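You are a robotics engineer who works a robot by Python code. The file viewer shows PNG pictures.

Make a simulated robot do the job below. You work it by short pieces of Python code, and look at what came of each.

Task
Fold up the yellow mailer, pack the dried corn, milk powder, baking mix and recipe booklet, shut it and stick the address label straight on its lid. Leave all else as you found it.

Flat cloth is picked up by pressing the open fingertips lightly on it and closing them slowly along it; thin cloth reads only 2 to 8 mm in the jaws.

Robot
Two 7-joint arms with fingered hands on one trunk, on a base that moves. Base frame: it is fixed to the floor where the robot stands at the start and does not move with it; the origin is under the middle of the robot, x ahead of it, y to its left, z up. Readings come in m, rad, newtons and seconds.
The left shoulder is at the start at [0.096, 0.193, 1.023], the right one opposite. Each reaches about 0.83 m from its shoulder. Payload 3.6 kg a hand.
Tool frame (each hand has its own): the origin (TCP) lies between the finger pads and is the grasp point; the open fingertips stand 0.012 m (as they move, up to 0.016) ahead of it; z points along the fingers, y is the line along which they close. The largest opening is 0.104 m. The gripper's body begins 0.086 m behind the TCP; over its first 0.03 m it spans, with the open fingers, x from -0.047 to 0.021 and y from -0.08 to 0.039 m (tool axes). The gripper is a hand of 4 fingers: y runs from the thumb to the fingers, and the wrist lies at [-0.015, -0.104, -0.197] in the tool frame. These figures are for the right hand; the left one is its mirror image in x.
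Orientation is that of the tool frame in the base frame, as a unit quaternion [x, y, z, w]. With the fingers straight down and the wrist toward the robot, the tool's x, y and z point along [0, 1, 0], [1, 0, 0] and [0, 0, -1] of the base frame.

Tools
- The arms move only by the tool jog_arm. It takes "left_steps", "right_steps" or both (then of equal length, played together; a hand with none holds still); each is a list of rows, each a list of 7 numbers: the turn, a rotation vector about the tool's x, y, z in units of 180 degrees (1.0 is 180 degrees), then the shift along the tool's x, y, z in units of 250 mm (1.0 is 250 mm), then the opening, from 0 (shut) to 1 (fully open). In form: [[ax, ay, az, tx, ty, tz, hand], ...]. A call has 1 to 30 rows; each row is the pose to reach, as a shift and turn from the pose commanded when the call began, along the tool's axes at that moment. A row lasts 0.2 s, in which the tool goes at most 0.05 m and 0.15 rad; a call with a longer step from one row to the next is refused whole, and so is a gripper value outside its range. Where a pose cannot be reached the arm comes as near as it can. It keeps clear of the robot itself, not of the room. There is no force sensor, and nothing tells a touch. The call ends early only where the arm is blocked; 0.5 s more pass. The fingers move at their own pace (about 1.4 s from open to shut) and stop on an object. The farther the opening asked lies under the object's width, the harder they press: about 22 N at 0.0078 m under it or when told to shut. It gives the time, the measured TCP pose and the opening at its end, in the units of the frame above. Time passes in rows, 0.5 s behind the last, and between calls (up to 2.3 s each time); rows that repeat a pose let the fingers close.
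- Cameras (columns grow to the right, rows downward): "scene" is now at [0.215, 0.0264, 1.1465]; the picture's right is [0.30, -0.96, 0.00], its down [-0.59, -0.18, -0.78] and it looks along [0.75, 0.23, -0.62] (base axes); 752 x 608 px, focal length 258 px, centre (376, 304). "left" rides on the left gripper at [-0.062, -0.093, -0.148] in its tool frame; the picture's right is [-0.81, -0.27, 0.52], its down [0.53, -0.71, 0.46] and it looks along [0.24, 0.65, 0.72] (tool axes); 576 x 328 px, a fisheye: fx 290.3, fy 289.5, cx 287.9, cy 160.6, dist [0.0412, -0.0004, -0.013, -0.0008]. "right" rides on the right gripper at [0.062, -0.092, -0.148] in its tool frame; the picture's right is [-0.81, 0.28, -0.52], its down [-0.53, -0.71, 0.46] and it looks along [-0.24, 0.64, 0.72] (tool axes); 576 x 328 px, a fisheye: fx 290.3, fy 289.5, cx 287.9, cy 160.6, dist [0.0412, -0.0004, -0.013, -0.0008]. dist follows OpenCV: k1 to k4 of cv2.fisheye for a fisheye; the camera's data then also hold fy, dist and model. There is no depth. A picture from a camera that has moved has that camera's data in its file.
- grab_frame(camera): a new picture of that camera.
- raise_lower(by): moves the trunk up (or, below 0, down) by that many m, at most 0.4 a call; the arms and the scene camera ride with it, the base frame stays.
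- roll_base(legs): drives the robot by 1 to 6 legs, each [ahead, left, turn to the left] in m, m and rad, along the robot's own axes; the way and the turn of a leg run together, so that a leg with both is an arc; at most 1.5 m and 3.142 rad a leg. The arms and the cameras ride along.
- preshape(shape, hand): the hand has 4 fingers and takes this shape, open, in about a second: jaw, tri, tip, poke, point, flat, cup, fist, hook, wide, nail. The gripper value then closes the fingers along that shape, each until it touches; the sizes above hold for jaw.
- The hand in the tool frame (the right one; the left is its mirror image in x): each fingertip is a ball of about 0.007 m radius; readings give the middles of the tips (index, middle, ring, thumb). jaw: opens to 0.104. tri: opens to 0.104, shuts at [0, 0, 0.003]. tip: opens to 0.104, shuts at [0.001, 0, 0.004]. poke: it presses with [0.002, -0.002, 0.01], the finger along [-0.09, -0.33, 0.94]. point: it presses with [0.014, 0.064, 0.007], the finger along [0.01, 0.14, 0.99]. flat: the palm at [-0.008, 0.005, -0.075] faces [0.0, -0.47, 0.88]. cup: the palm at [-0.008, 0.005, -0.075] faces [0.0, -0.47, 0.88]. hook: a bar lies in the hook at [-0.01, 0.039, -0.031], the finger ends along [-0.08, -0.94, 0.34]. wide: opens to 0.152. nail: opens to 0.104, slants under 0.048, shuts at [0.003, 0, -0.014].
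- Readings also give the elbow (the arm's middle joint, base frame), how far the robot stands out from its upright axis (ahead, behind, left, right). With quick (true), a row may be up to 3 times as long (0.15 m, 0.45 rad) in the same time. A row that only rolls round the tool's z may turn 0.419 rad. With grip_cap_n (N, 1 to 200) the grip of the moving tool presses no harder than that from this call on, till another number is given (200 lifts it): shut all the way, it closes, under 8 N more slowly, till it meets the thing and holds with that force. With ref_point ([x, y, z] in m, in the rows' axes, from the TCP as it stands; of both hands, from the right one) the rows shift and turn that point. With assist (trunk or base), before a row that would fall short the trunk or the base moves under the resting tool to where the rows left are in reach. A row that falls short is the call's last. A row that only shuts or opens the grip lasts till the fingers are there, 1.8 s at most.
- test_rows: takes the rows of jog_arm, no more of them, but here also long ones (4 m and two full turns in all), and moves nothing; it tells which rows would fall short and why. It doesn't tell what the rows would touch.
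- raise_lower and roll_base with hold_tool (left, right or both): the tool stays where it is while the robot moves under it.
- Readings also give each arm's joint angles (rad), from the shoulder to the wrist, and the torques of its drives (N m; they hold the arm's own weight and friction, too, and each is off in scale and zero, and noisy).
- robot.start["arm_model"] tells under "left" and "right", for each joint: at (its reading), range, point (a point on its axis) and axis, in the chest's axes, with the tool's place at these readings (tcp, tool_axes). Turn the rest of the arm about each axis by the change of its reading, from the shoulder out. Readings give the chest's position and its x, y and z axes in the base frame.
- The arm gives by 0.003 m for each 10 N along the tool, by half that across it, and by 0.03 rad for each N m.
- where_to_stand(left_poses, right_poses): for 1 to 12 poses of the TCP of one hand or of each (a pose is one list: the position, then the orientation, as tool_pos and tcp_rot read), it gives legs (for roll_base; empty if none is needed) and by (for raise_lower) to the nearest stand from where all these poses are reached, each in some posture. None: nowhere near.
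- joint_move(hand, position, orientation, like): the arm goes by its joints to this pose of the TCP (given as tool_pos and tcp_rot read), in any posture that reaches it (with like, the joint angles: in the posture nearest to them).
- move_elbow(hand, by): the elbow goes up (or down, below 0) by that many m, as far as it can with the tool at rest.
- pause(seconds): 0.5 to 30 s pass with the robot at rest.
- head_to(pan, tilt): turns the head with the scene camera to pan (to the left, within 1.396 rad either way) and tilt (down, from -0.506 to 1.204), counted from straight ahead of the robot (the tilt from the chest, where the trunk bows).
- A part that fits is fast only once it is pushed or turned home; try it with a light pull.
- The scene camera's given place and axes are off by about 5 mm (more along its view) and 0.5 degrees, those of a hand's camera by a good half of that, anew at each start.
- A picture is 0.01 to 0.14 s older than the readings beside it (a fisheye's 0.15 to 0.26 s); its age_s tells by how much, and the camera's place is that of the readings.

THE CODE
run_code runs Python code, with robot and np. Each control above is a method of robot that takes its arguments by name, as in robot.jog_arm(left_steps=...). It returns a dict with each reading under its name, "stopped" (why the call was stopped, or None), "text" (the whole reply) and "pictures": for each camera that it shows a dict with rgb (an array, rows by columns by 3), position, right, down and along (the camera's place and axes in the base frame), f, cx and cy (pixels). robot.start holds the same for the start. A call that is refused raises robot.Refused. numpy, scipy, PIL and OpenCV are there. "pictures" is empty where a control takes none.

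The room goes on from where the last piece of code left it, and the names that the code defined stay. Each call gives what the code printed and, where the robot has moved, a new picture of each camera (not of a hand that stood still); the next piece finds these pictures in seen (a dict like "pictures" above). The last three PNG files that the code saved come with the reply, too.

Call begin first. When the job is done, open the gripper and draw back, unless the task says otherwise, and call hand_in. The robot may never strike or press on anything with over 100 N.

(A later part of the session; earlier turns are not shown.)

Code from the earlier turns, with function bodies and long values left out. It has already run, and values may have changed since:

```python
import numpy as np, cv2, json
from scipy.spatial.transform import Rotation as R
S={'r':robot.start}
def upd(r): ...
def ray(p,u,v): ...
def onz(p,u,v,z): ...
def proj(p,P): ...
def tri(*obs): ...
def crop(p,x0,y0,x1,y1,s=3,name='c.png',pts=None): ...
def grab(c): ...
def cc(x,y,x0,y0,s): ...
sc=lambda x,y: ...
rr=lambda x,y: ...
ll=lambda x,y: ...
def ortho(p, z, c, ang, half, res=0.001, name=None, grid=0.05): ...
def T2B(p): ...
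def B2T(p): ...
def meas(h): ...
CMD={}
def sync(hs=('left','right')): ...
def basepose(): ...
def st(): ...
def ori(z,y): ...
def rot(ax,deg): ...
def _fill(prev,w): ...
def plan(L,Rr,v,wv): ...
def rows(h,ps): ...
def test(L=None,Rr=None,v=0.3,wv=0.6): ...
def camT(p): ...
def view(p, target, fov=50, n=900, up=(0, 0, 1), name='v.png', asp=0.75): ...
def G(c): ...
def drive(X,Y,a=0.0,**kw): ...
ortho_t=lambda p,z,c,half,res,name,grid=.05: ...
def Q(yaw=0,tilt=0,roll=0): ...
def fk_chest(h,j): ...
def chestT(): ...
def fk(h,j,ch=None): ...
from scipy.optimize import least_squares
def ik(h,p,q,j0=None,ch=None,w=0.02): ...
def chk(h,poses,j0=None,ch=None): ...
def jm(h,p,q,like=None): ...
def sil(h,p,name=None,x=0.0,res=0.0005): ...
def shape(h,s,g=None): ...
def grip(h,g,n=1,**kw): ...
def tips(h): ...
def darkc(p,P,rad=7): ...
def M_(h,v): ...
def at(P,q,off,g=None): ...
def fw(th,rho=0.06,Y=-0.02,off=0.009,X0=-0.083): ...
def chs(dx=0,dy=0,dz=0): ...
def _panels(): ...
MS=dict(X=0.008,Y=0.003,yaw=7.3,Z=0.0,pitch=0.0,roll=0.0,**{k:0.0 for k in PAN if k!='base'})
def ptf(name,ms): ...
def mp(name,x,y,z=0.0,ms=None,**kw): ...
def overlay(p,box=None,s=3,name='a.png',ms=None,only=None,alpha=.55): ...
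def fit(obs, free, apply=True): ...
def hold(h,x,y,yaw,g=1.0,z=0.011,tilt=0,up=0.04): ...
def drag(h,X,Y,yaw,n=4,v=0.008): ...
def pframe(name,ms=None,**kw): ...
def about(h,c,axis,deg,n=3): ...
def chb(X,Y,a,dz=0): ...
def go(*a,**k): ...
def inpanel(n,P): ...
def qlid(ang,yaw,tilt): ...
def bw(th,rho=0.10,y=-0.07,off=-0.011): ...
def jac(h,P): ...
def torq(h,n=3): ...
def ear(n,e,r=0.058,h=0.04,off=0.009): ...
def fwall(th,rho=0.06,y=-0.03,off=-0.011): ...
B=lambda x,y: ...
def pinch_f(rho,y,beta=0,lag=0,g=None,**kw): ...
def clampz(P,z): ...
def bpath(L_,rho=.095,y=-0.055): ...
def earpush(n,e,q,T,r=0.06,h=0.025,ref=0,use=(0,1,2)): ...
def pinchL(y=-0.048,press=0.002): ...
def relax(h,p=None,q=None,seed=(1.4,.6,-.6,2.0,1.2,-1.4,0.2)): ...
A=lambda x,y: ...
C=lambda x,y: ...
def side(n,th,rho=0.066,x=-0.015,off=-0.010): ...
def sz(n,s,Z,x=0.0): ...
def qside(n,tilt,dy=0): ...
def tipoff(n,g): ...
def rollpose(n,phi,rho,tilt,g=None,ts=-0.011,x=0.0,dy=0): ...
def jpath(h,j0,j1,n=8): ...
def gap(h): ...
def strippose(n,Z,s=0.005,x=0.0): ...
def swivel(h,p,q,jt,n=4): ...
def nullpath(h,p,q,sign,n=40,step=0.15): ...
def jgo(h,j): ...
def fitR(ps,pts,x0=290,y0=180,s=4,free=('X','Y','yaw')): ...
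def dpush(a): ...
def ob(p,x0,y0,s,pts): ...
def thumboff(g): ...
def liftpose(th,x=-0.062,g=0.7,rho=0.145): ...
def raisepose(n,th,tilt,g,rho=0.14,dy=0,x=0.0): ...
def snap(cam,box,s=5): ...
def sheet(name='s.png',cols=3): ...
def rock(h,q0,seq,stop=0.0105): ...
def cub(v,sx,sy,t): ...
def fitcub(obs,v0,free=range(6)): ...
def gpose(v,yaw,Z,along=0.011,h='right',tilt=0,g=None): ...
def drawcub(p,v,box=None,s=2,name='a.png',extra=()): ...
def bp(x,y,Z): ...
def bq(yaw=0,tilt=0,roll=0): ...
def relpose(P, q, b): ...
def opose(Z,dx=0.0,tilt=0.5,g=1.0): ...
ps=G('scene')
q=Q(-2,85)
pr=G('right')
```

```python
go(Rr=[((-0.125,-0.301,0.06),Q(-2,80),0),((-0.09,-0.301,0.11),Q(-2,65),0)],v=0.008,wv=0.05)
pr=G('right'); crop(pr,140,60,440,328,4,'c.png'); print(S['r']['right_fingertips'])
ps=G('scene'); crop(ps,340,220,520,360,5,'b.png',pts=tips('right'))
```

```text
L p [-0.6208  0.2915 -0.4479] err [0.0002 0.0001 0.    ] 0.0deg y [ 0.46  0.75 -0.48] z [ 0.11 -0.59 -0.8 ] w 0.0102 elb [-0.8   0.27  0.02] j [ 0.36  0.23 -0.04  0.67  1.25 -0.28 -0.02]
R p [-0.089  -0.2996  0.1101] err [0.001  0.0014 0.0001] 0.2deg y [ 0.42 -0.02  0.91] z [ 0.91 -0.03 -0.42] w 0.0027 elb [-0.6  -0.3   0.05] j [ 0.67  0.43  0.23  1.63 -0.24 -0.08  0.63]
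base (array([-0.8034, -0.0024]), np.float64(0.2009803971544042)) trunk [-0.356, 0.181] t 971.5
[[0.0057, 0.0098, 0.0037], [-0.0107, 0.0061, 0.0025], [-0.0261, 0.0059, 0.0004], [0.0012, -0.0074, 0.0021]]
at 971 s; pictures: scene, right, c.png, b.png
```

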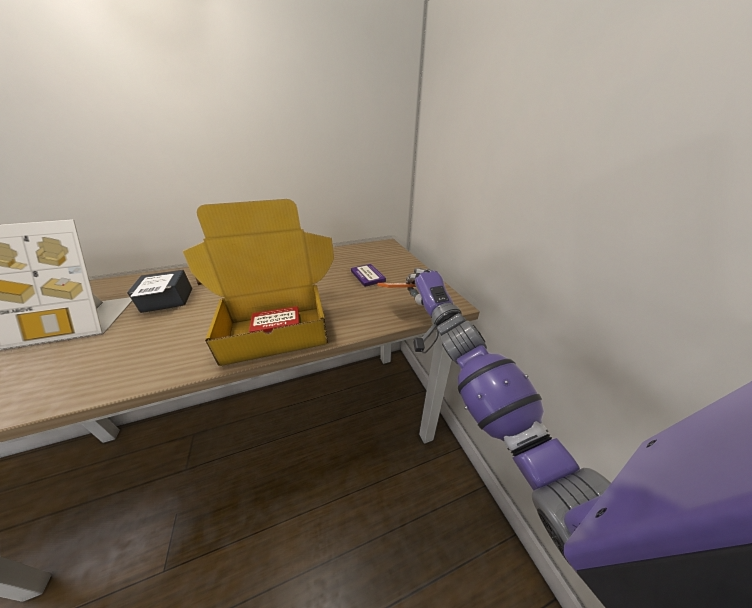

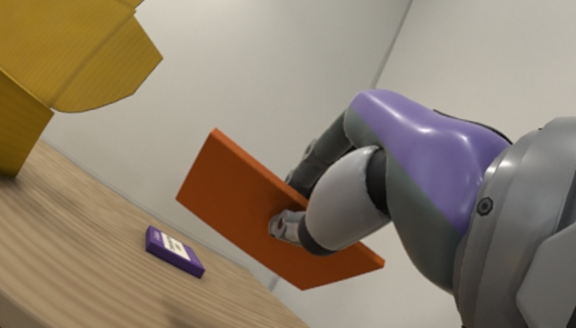

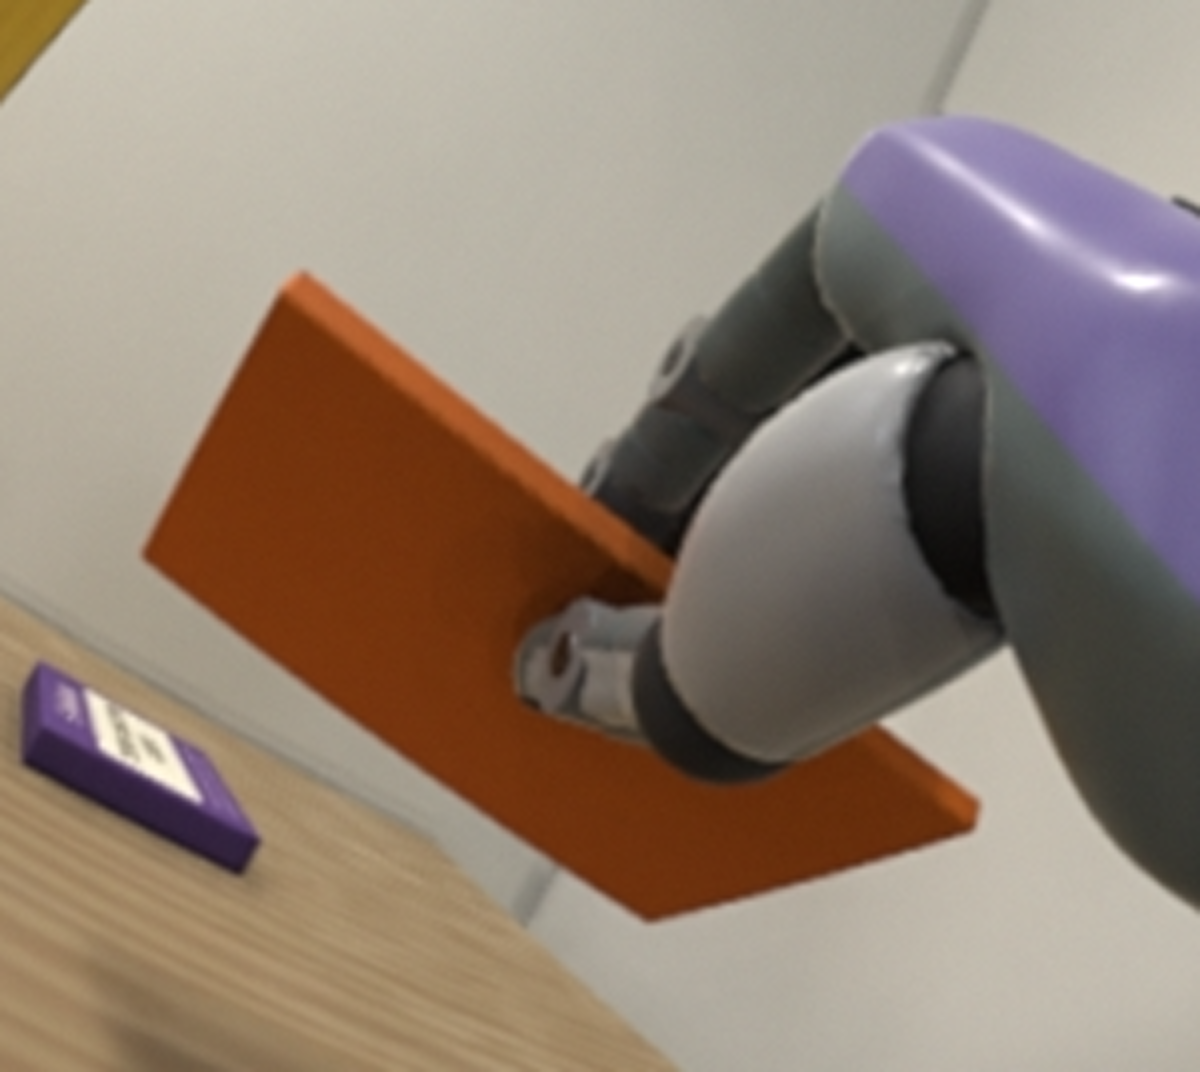

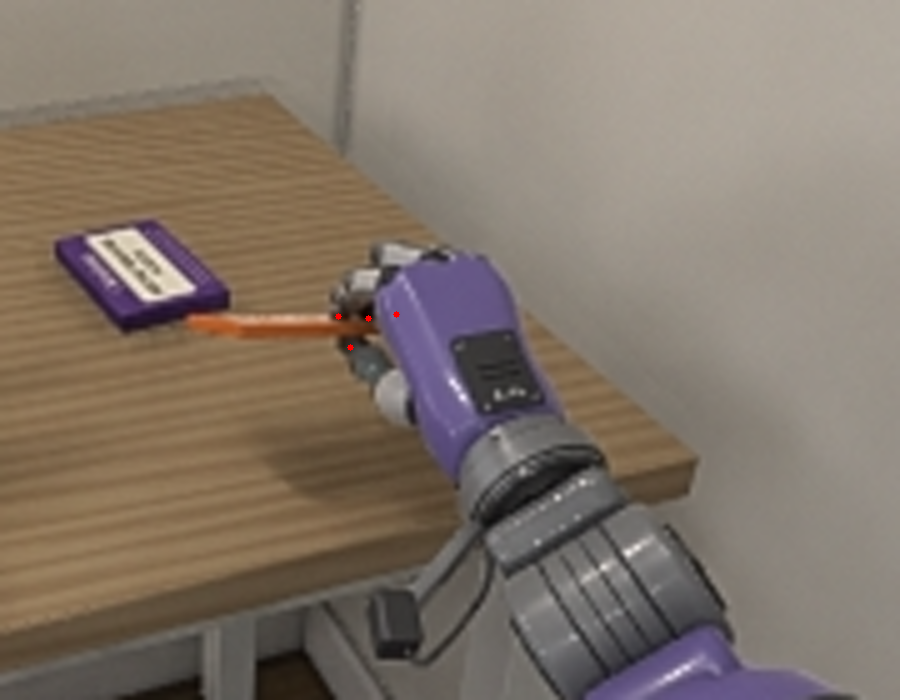

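```python
def plate(pr,uv,h='right',L=0.0981,W=0.1383):
    P,q=meas(h)
    C=np.array([[W/2,0,-L/2],[W/2,0,L/2],[-W/2,0,L/2],[-W/2,0,-L/2]])
    def f(v):
        X=P+q.apply(v[:3]+R.from_rotvec(v[3:]).apply(C))
        return (proj(pr,X)-np.array(uv)).ravel()
    s=least_squares(f,[0,-0.003,0.033,0,0,0],x_scale=[.001]*3+[.01]*3)
    v=s.x; Ct=v[:3]+R.from_rotvec(v[3:]).apply(C)
    print('centre',v[:3].round(4),'rot',np.degrees(v[3:]).round(1),'res',s.fun.round(1)); print(Ct.round(4))
    return v,Ct
BV,BC=plate(pr,[cc(u,v,140,60,4) for u,v in [(282,292),(143,553),(651,922),(973,830)]])
P,q=meas('right'); print(P+q.apply(BC))
```

```text
centre [-0.0028 -0.0007  0.0315] rot [ 1.1 -1.3  8.8] res [-0.1 -0.1  0.2  0.2 -0.2 -0.2  0.1  0.1]
[[ 0.0665  0.0108 -0.0159]
 [ 0.0645  0.0088  0.0822]
 [-0.0722 -0.0123  0.0789]
 [-0.0701 -0.0102 -0.0192]]
[[-0.0966 -0.2328  0.1267]
 [-0.0086 -0.2379  0.0836]
 [-0.0252 -0.374   0.0656]
 [-0.1132 -0.369   0.1087]]
at 971 s; pictures: none, as the robot has not moved
```

```python
def qb(tilt,yaw=-2): return Q(yaw,tilt)*R.from_rotvec(BV[3:]).inv()
go(Rr=[((-0.07,-0.29,0.18),qb(48),0),((-0.07,-0.16,0.185),qb(45),0)],v=0.015,wv=0.06)
keep=dict(CMD)
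drive(-0.66,0.02,np.radians(-3),hold_tool='right')
CMD['right']=(meas('right')[0],keep['right'][1],0)
pr=G('right'); crop(pr,140,60,440,328,4,'c.png')
```

```text
L p [-0.6208  0.2915 -0.4479] err [0.0002 0.0001 0.    ] 0.0deg y [ 0.46  0.75 -0.48] z [ 0.11 -0.59 -0.8 ] w 0.0102 elb [-0.81  0.27  0.02] j [ 0.36  0.23 -0.04  0.67  1.25 -0.28 -0.02]
R p [-0.0712 -0.1591  0.1852] err [-0.0012  0.0009  0.0002] 0.4deg y [0.69 0.13 0.71] z [ 0.72  0.   -0.7 ] w 0.002 elb [-0.5  -0.34  0.14] j [ 1.12  0.73 -0.37  1.84  0.04 -0.86  0.68]
base (array([-0.8034, -0.0024]), np.float64(0.2009803971544042)) trunk [-0.356, 0.181] t 975.0
L p [-0.4121  0.2596 -0.4482] err [0. 0. 0.] 0.0deg y [ 0.63  0.61 -0.48] z [-0.04 -0.59 -0.8 ] w 0.0102 elb [-0.6   0.28  0.02] j [ 0.36  0.23 -0.04  0.67  1.25 -0.28 -0.02]
R p [-0.0707 -0.1572  0.1851] err [0. 0. 0.] 0.0deg y [0.69 0.13 0.71] z [ 0.72 -0.   -0.7 ] w 0.002 elb [-0.46 -0.36  0.1 ] j [ 1.02  0.65 -0.5   2.23  0.   -1.04  0.68]
base (array([-0.6597,  0.0187]), np.float64(-0.05101960284559581)) trunk [-0.355, 0.181] t 980.9
at 981 s; pictures: scene, right, left, c.png
```

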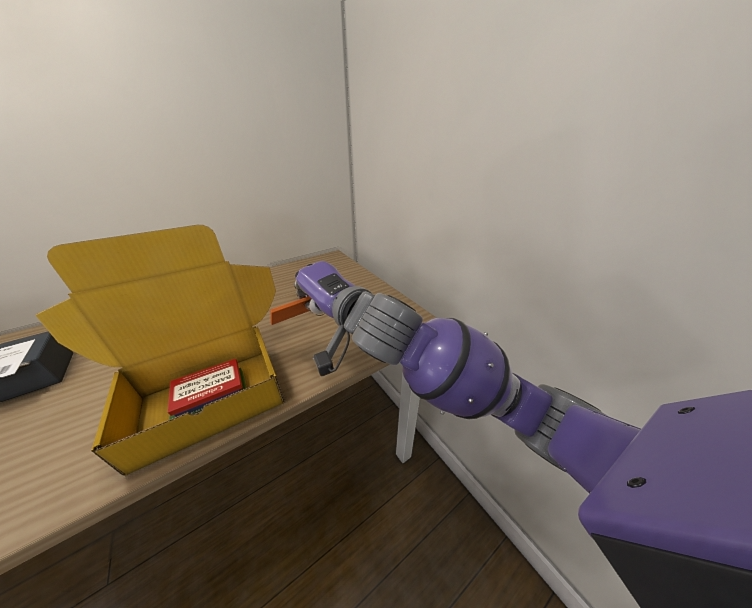

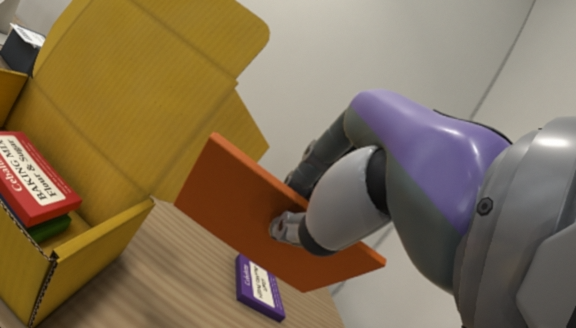

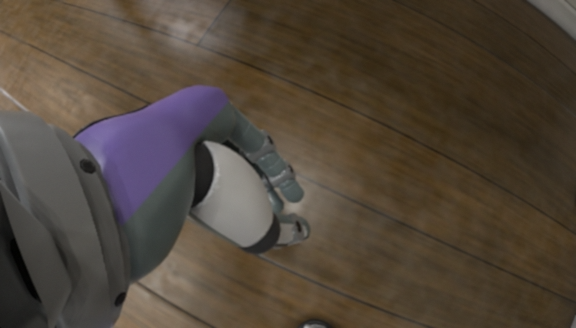

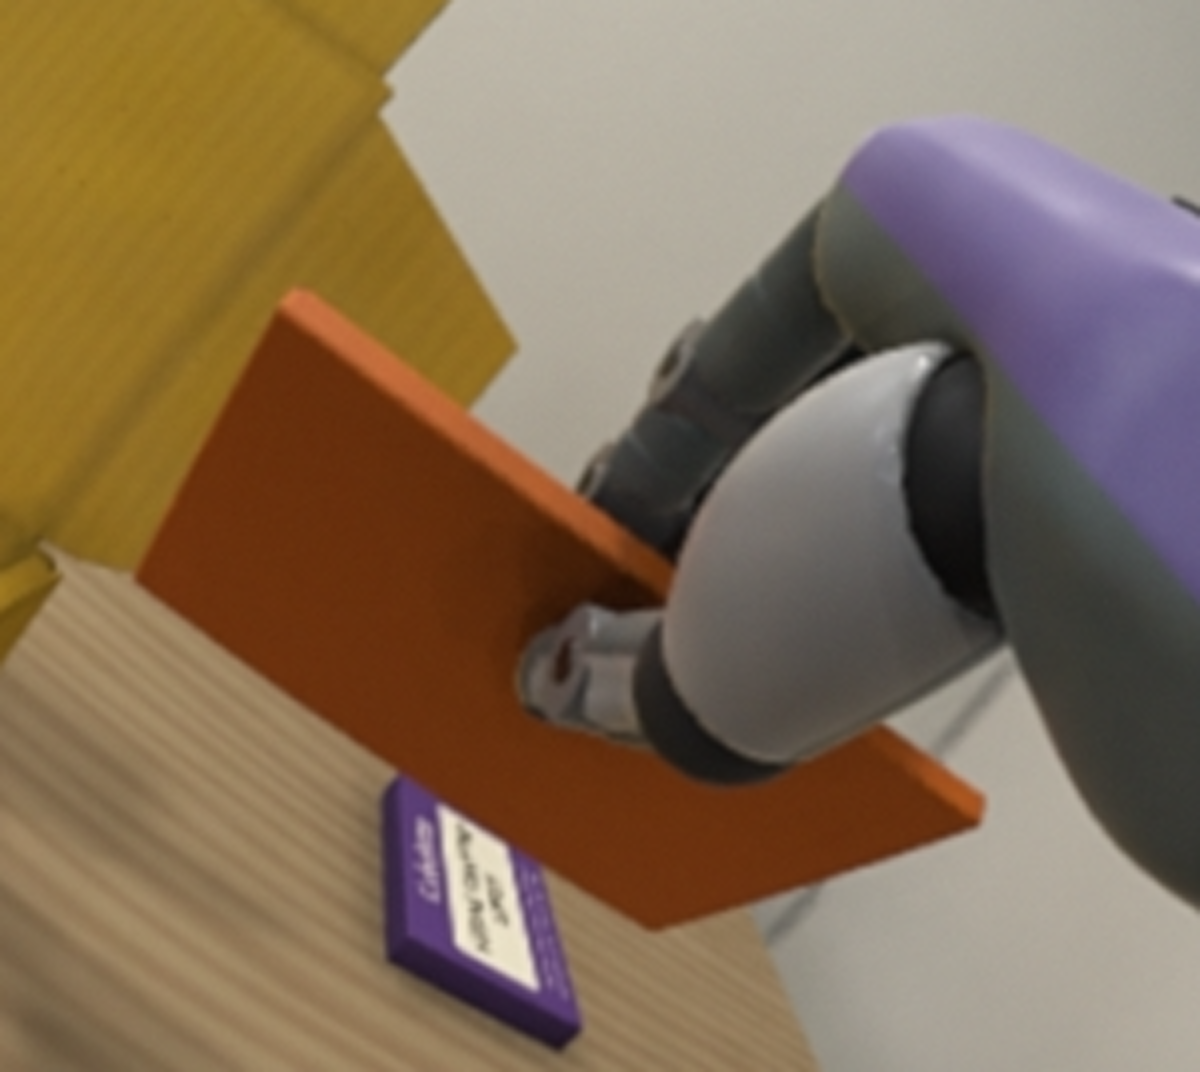

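```python
keep=dict(CMD)
drive(-0.645,0.225,np.radians(-3))
CMD['right']=(meas('right')[0],keep['right'][1],0)
upd(robot.head_to(pan=-0.2,tilt=0.6))
pr=G('right'); crop(pr,0,0,576,328,2.5,'c.png')
ps=G('scene'); overlay(ps,(220,150,560,470),3,'b.png');
```

```text
L p [-0.3961  0.4682 -0.4483] err [0. 0. 0.] 0.0deg y [ 0.63  0.61 -0.48] z [-0.04 -0.6  -0.8 ] w 0.0102 elb [-0.58  0.49  0.02] j [ 0.36  0.23 -0.04  0.67  1.25 -0.28 -0.02]
R p [-0.0541  0.0513  0.186 ] err [0. 0. 0.] 0.0deg y [0.69 0.13 0.71] z [ 0.72 -0.   -0.7 ] w 0.002 elb [-0.44 -0.15  0.11] j [ 1.02  0.65 -0.5   2.23  0.   -1.04  0.68]
base (array([-0.6452,  0.2265]), np.float64(-0.05001960284559581)) trunk [-0.355, 0.181] t 983.2
at 984 s; pictures: scene, right, left, c.png, b.png
```

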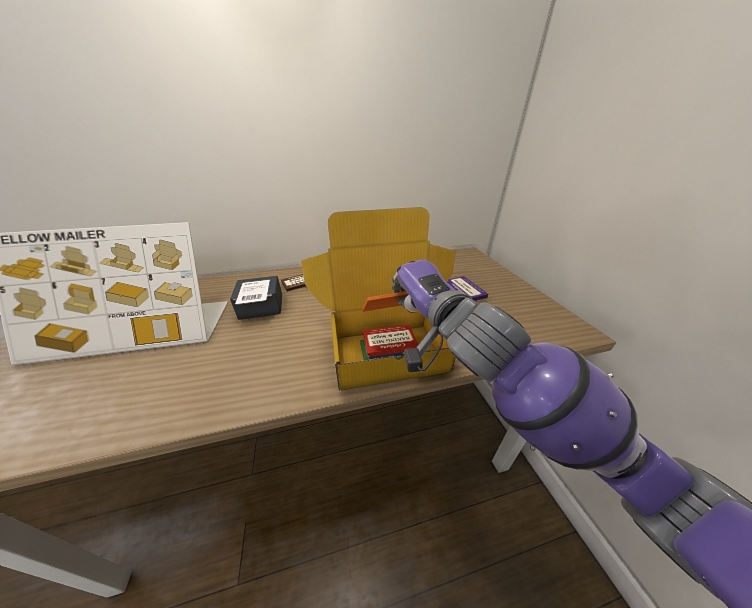

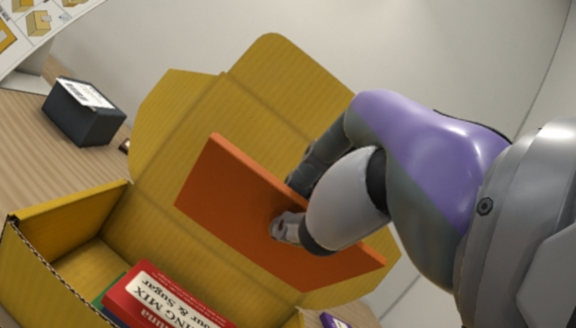

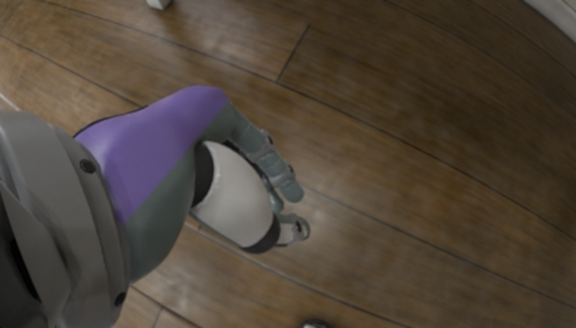

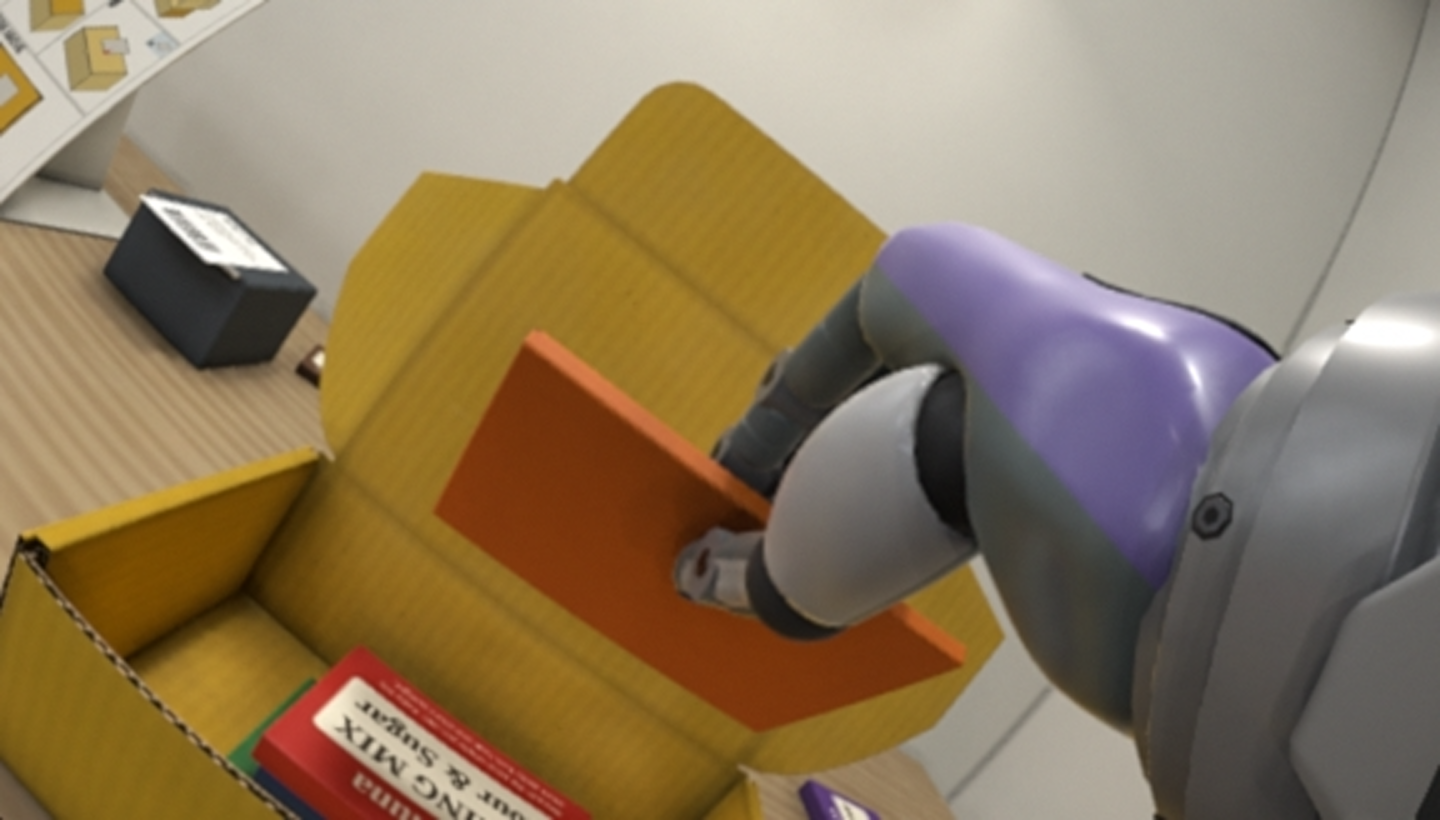

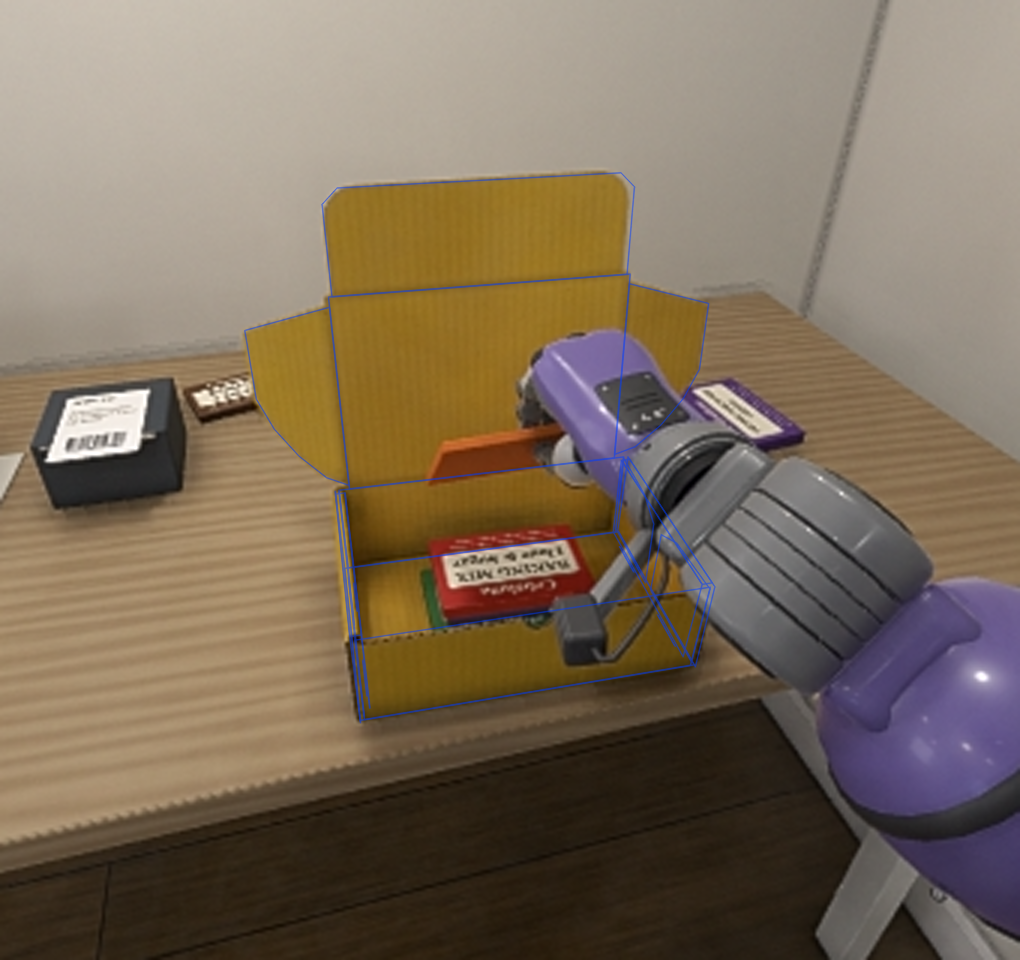

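```python
BV,BC=plate(pr,[cc(u,v,0,0,2.5) for u,v in [(524,339),(435,513),(758,732),(962,667)]])
def tobox(P): return rot('z',-MS['yaw']).apply(np.array(P)-[MS['X'],MS['Y'],0])
print([tobox(onz(pr,*cc(u,v,0,0,2.5),0.041)).round(4) for u,v in [(361,647),(262,741)]])
print([tobox(onz(ps,*cc(u,v,220,150,3),0.041)).round(4) for u,v in [(429,541),(570,526),(443,602),(595,584)]])
print(tri((pr,*cc(361,647,0,0,2.5)),(ps,*cc(429,541,220,150,3))))
def far(x,Z,tilt,y=0.0):
    q=qb(tilt,MS['yaw']); return at(bp(x,y,Z),q,(BC[1]+BC[2])/2,0)
W_=[far(0.04,0.10,45),far(0.04,0.06,45),far(0.04,0.044,45)]
for P,q,g in W_: print(tobox(P).round(3),'thumb base',tobox(P+q.apply([0,-0.05,-0.07])).round(3),'cam',tobox(P+q.apply([0.062,-0.092,-0.148])).round(3))
chk('right',W_+[(bp(-0.045,0,0.065),bq(0,15))])
```

```text
centre [-0.0045 -0.0026  0.0303] rot [ 3.3 -1.5  7.6] res [-0.   0.5 -0.2 -0.8  0.1  0.6  0.1 -0.4]
[[ 0.0652  0.0094 -0.0165]
 [ 0.0629  0.0035  0.0814]
 [-0.0741 -0.0146  0.0772]
 [-0.0719 -0.0087 -0.0207]]
[array([0.0585, 0.0539, 0.041 ]), array([-0.0235,  0.0561,  0.041 ])]
[array([0.0555, 0.0535, 0.041 ]), array([ 0.0511, -0.0668,  0.041 ]), array([-0.0165,  0.0543,  0.041 ]), array([-0.0207, -0.0641,  0.041 ])]
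(array([0.0302, 0.1086, 0.0451]), [0.0006, 0.0006])
[-0.016  0.004  0.156] thumb base [-0.101 -0.005  0.166] cam [-0.194  0.049  0.182]
[-0.016  0.004  0.116] thumb base [-0.101 -0.005  0.126] cam [-0.194  0.049  0.142]
[-0.016  0.004  0.1  ] thumb base [-0.101 -0.005  0.11 ] cam [-0.194  0.049  0.126]
r [-0.04   0.062  0.156] e 0.0000 0.0 j [ 0.96  0.56 -0.52  2.14 -0.17 -0.94  0.72] marg 0.37 elb [-0.45 -0.13  0.08] wr [-0.26  0.04  0.21]
r [-0.04   0.062  0.116] e 0.0000 0.0 j [ 0.87  0.54 -0.52  2.08 -0.27 -0.83  0.77] marg 0.43 elb [-0.47 -0.12  0.07] wr [-0.26  0.04  0.17]
r [-0.04   0.062  0.1  ] e 0.0000 0.0 j [ 0.84  0.53 -0.52  2.05 -0.32 -0.78  0.79] marg 0.46 elb [-0.48 -0.12  0.06] wr [-0.26  0.04  0.16]
r [-0.069  0.06   0.065] e 0.0000 0.0 j [ 1.06  0.45 -0.51  2.03  0.17 -1.46  0.63] marg 0.49 elb [-0.42 -0.1   0.08] wr [-0.22  0.05  0.23]
at 984 s; pictures: none, as the robot has not moved
```

```python
go(Rr=[far(0.048,0.10,42,-0.004),far(0.049,0.052,40,-0.004)],v=0.012,wv=0.06)
pr=G('right'); crop(pr,0,0,576,328,2.5,'c.png')
ps=G('scene'); crop(ps,320,250,480,400,6,'b.png')
```

```text
L p [-0.3968  0.4683 -0.4477] err [-0.0006  0.0002  0.0006] 0.2deg y [ 0.63  0.61 -0.48] z [-0.04 -0.6  -0.8 ] w 0.0102 elb [-0.58  0.49  0.02] j [ 0.36  0.23 -0.04  0.67  1.25 -0.28 -0.02]
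R p [-0.0254  0.056   0.113 ] err [ 0.0004 -0.0014 -0.0001] 0.3deg y [0.72 0.09 0.68] z [ 0.69  0.   -0.73] w 0.0024 elb [-0.45 -0.13  0.08] j [ 0.95  0.55 -0.53  2.03 -0.13 -0.89  0.71]
base (array([-0.6453,  0.2259]), np.float64(-0.05001960284559581)) trunk [-0.355, 0.181] t 986.5
at 986 s; pictures: scene, right, c.png, b.png
```

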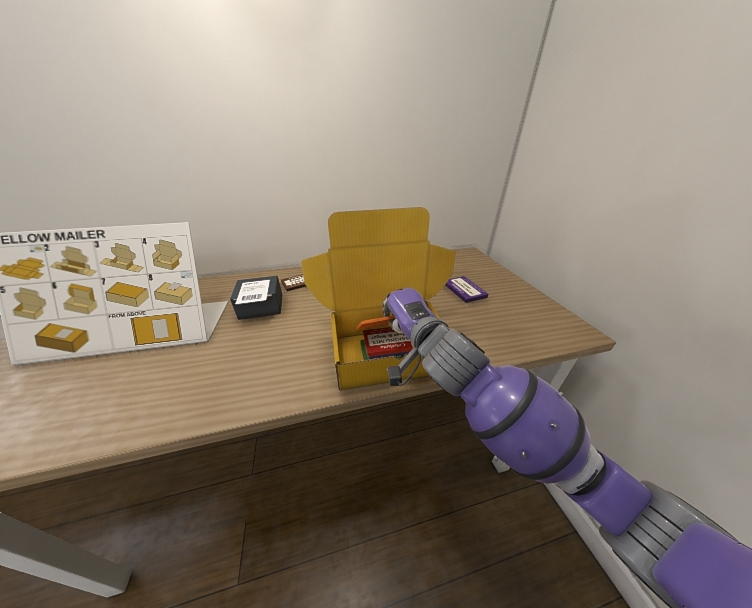

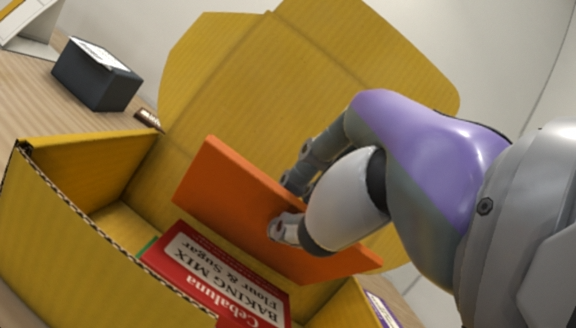

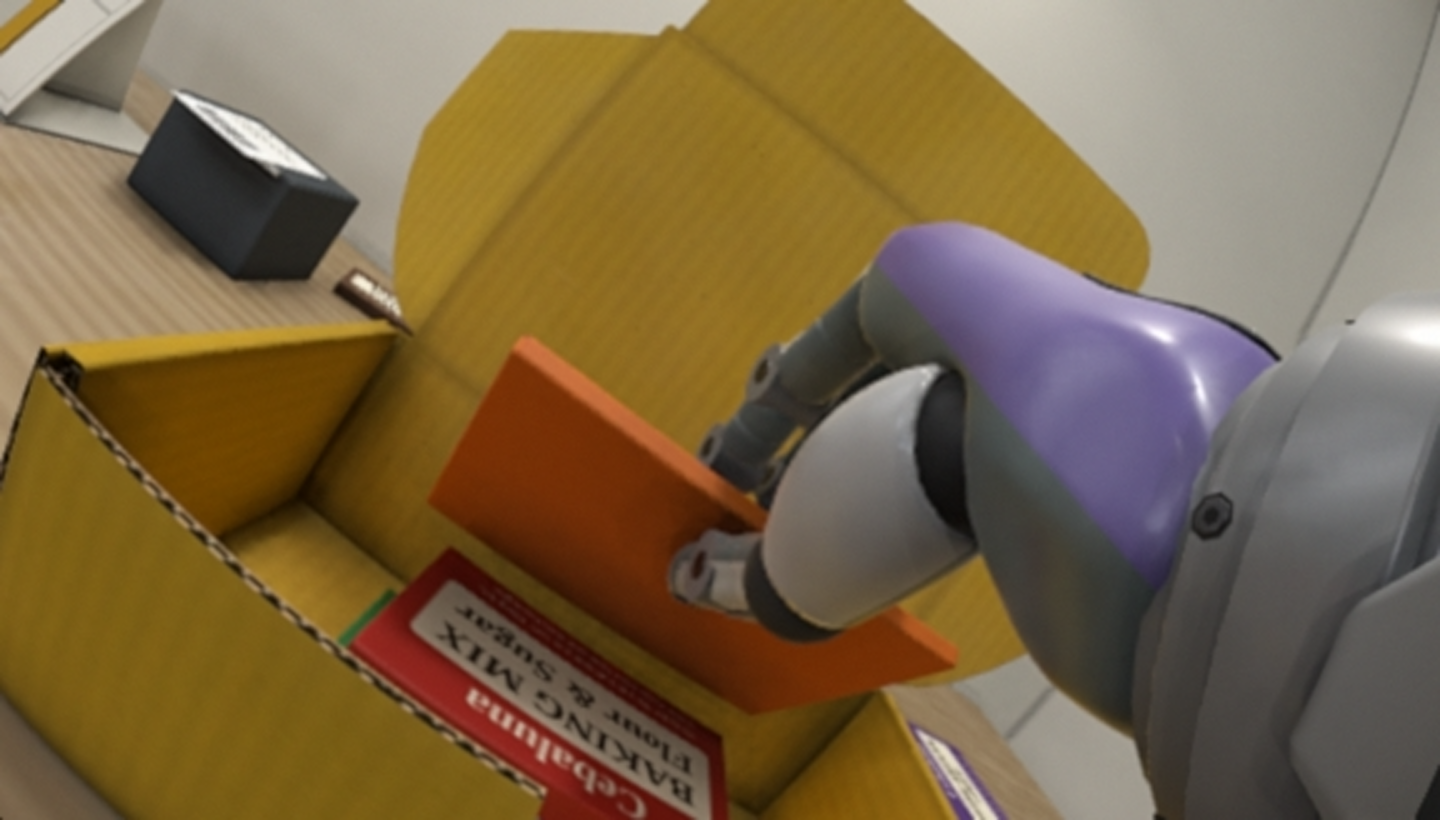

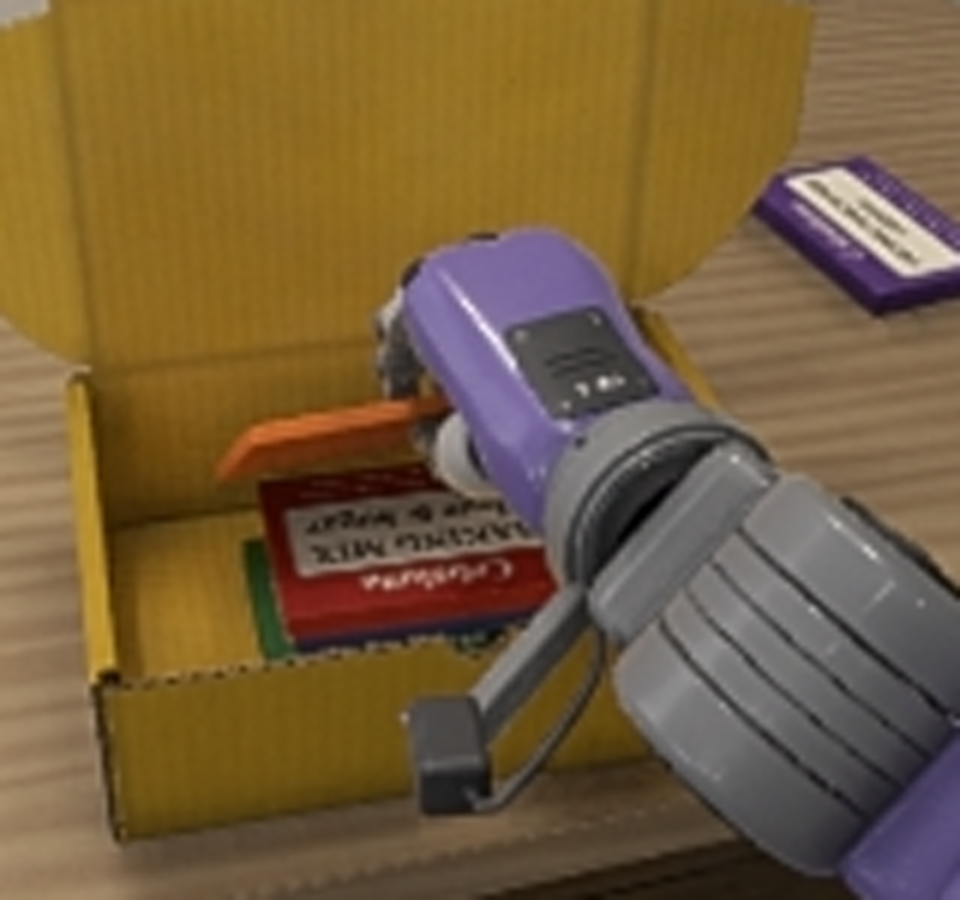

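```python
BV,BC=plate(pr,[cc(u,v,0,0,2.5) for u,v in [(514,345),(428,501),(751,714),(955,672)]])
P,q=meas('right'); print(tobox(P+q.apply(BC)).round(4))
print([tobox(onz(pr,*cc(u,v,0,0,2.5),0.042)).round(4) for u,v in [(450,547),(723,737)]])
go(Rr=[far(0.046,0.05,40,-0.005),far(0.046,0.0415,40,-0.005)],v=0.003,wv=0.03)
pr=G('right'); crop(pr,0,0,576,328,2.5,'c.png')
```

```text
centre [ 0.0004 -0.0032  0.0306] rot [-0.5  0.4  5.6] res [-0.   0.7 -0.2 -1.   0.1  0.9  0.1 -0.6]
[[ 0.0689  0.0031 -0.019 ]
 [ 0.0696  0.004   0.079 ]
 [-0.068  -0.0096  0.0801]
 [-0.0687 -0.0105 -0.0179]]
[[-0.0205  0.0664  0.1246]
 [ 0.0473  0.0707  0.0537]
 [ 0.0546 -0.0674  0.0525]
 [-0.0131 -0.0717  0.1233]]
[array([0.0524, 0.0556, 0.042 ]), array([ 0.0488, -0.062 ,  0.042 ])]
L p [-0.3968  0.4683 -0.4476] err [-0.0006  0.0002  0.0007] 0.2deg y [ 0.63  0.61 -0.48] z [-0.04 -0.6  -0.8 ] w 0.0102 elb [-0.58  0.49  0.02] j [ 0.36  0.23 -0.04  0.67  1.25 -0.28 -0.02]
R p [-0.0279  0.0526  0.1032] err [-0.0014 -0.0001 -0.0015] 0.3deg y [0.77 0.06 0.63] z [ 0.63 -0.04 -0.77] w 0.0014 elb [-0.45 -0.13  0.08] j [ 0.98  0.54 -0.55  2.03 -0.11 -0.99  0.71]
base (array([-0.6453,  0.2259]), np.float64(-0.05001960284559581)) trunk [-0.355, 0.181] t 988.2
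at 988 s; pictures: scene, right, c.png
```

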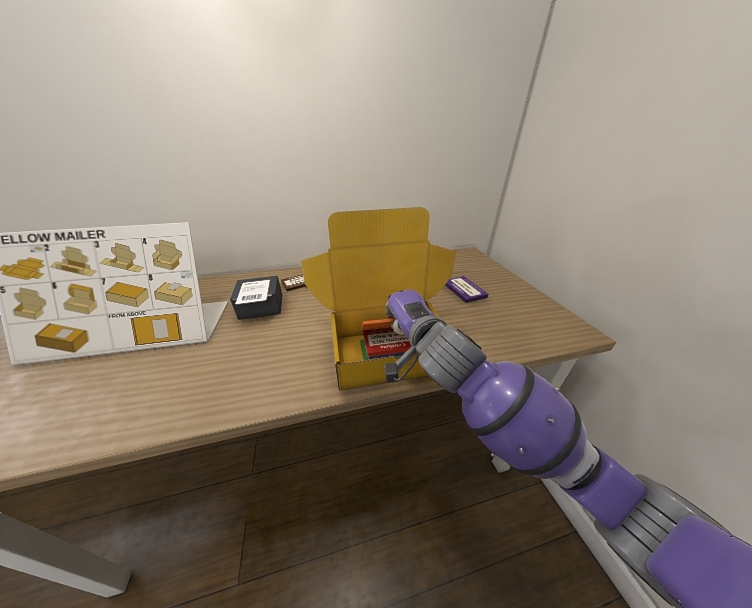

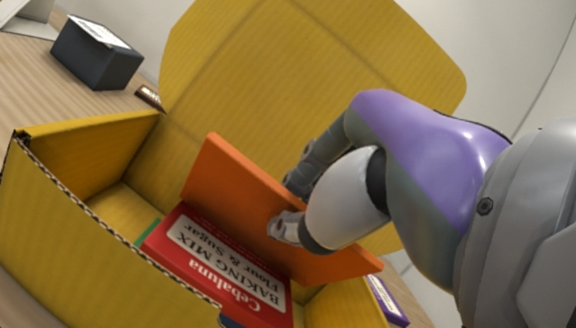

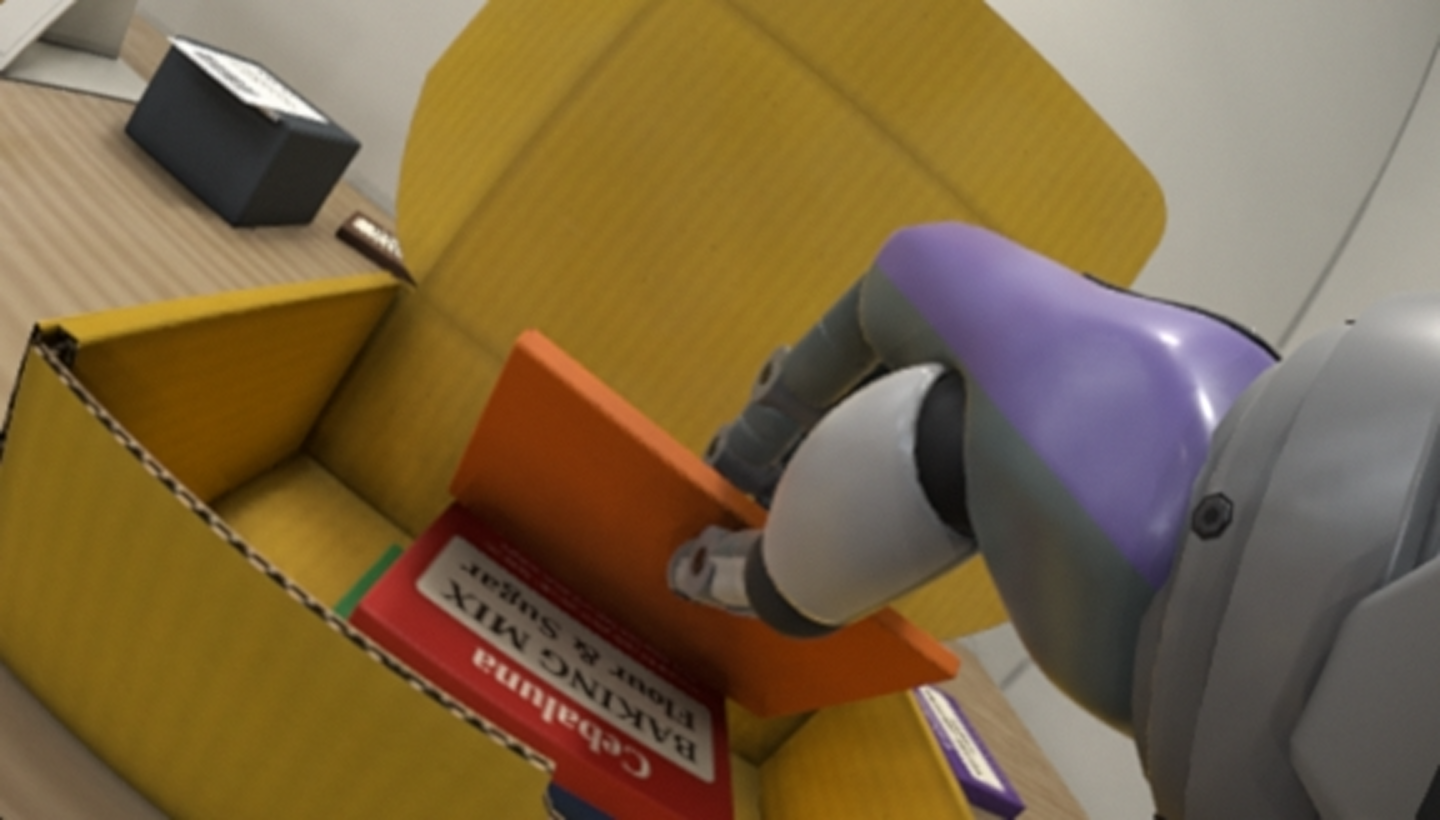

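```python
BV2,BC2=plate(pr,[cc(u,v,0,0,2.5) for u,v in [(518,338),(451,492),(762,718),(954,678)]])
P,q=meas('right'); print(tobox(P+q.apply(BC2)).round(4))
P0,q0,_=CMD['right']; ex=rot('z',MS['yaw']).apply([1,0,0])
go(Rr=[(P0+[0,0,0.004],q0,0),(P0-0.009*ex+[0,0,0.004],q0,0),(P0-0.009*ex+[0,0,0.001],q0,0)],v=0.003,wv=0.03)
pr=G('right'); crop(pr,0,0,576,328,2.5,'c.png')
```

```text
centre [-0.0037  0.0008  0.0294] rot [-2.4 -2.7  9.5] res [-0.   0.5 -0.1 -0.7  0.1  0.6  0.  -0.4]
[[ 0.0669  0.0104 -0.0165]
 [ 0.0619  0.0142  0.0814]
 [-0.0743 -0.0087  0.0754]
 [-0.0694 -0.0125 -0.0225]]
[[-0.0113  0.0627  0.1178]
 [ 0.0541  0.0574  0.0449]
 [ 0.0429 -0.0804  0.0447]
 [-0.0225 -0.0752  0.1176]]
L p [-0.3969  0.4683 -0.4476] err [-0.0008  0.0002  0.0007] 0.2deg y [ 0.63  0.61 -0.48] z [-0.04 -0.6  -0.8 ] w 0.0102 elb [-0.58  0.49  0.02] j [ 0.36  0.23 -0.04  0.67  1.25 -0.28 -0.02]
R p [-0.0366  0.052   0.1057] err [-0.0011 -0.0012 -0.    ] 0.3deg y [0.77 0.06 0.63] z [ 0.63 -0.04 -0.77] w 0.0014 elb [-0.45 -0.13  0.08] j [ 0.96  0.55 -0.54  2.07 -0.11 -1.01  0.71]
base (array([-0.6453,  0.2259]), np.float64(-0.05001960284559581)) trunk [-0.355, 0.181] t 989.6
at 990 s; pictures: scene, right, c.png
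```

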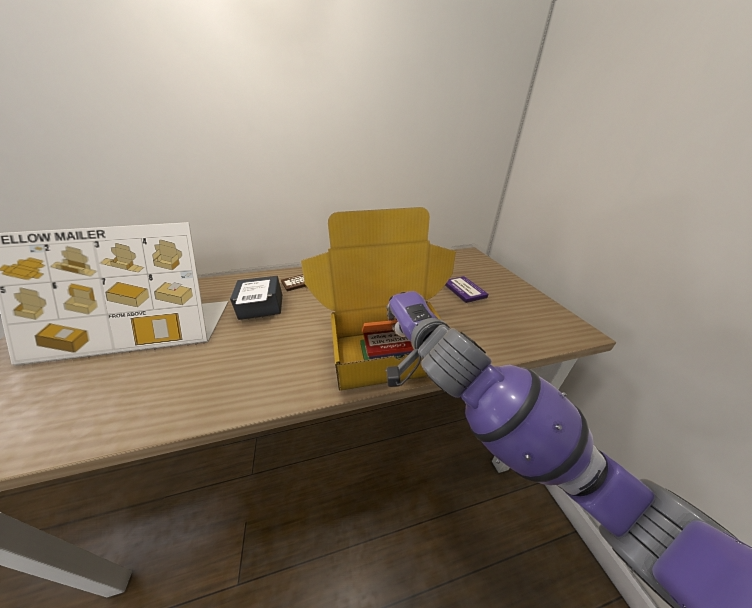

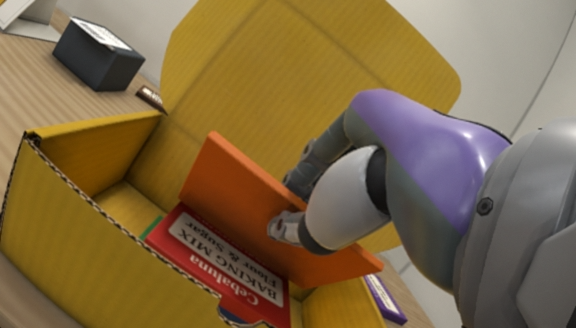

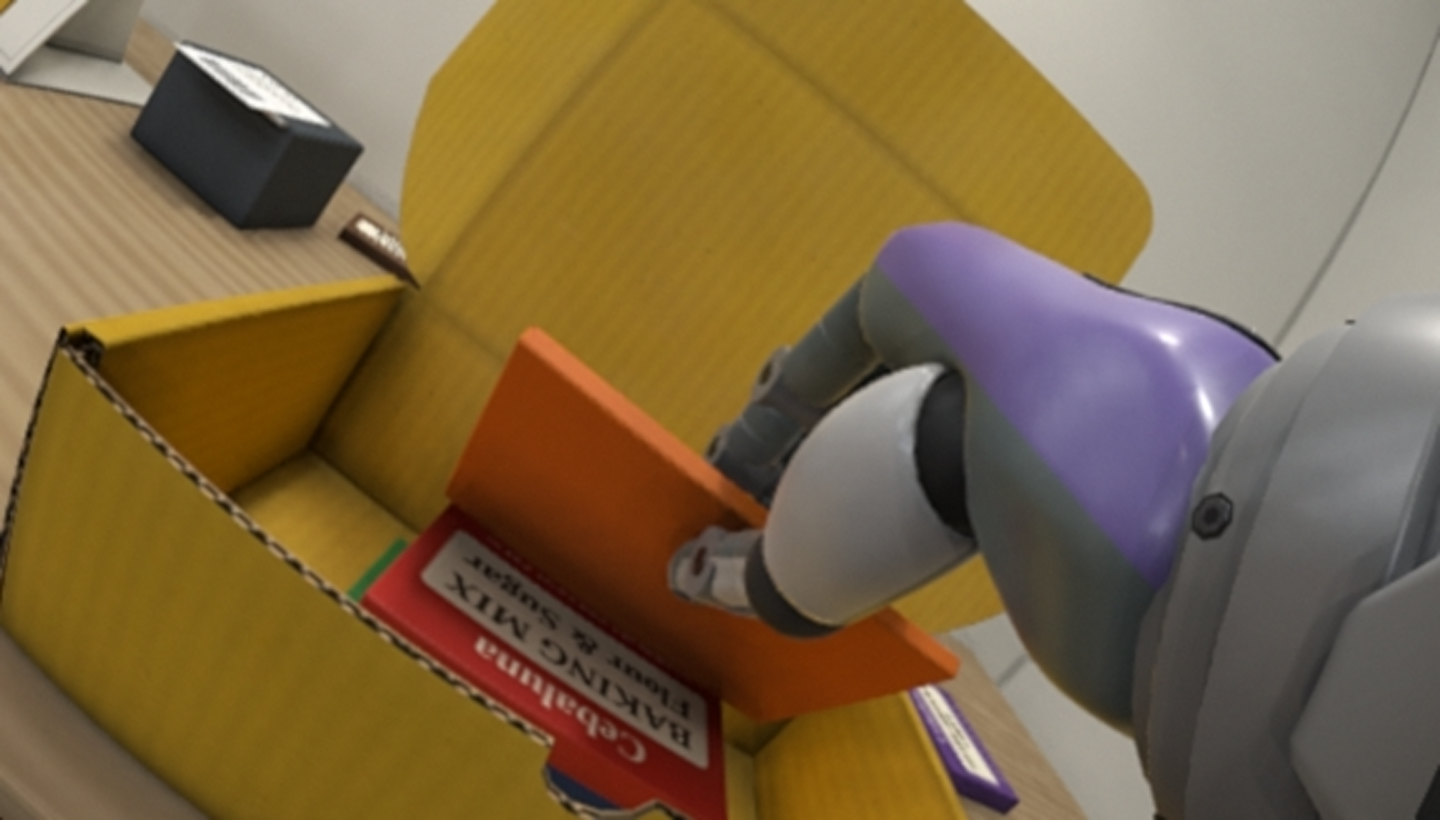

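```python
P0,q0,_=CMD['right']
th=P0+q0.apply(thumboff(0))-[0,0,0.0015]; tb=tobox(th); print(tb)
go(Rr=[at(th,q0,thumboff(0),0)],v=0.003,show=False)
go(Rr=[at(th,q0,thumboff(g),g) for g in (0.05,0.1,0.15,0.2,0.25,0.3,0.35)],v=0.01,show=False)
pr=G('right'); crop(pr,0,0,576,328,2,'a.png')
y=tb[1]
go(Rr=[at(bp(-0.034,y,0.086),bq(0,28),thumboff(0.4),0.4),at(bp(-0.048,y,0.078),bq(0,15),thumboff(0.45),0.45)],v=0.005,wv=0.05)
pr=G('right'); crop(pr,0,0,576,328,2,'b.png')
```

```text
[-0.016  -0.0057  0.0972]
L p [-0.3968  0.4683 -0.4477] err [-0.0006  0.0002  0.0006] 0.2deg y [ 0.63  0.61 -0.48] z [-0.04 -0.6  -0.8 ] w 0.0102 elb [-0.58  0.49  0.02] j [ 0.36  0.23 -0.04  0.67  1.25 -0.28 -0.02]
R p [-0.043   0.052   0.0888] err [-0.0005 -0.0007  0.0003] 0.3deg y [ 0.96 -0.04  0.26] z [ 0.26 -0.01 -0.97] w 0.0461 elb [-0.39 -0.11  0.1 ] j [ 1.18  0.46 -0.53  1.95  0.24 -1.46  0.63]
base (array([-0.6453,  0.2259]), np.float64(-0.05001960284559581)) trunk [-0.355, 0.181] t 995.5
at 995 s; pictures: scene, right, a.png, b.png
```

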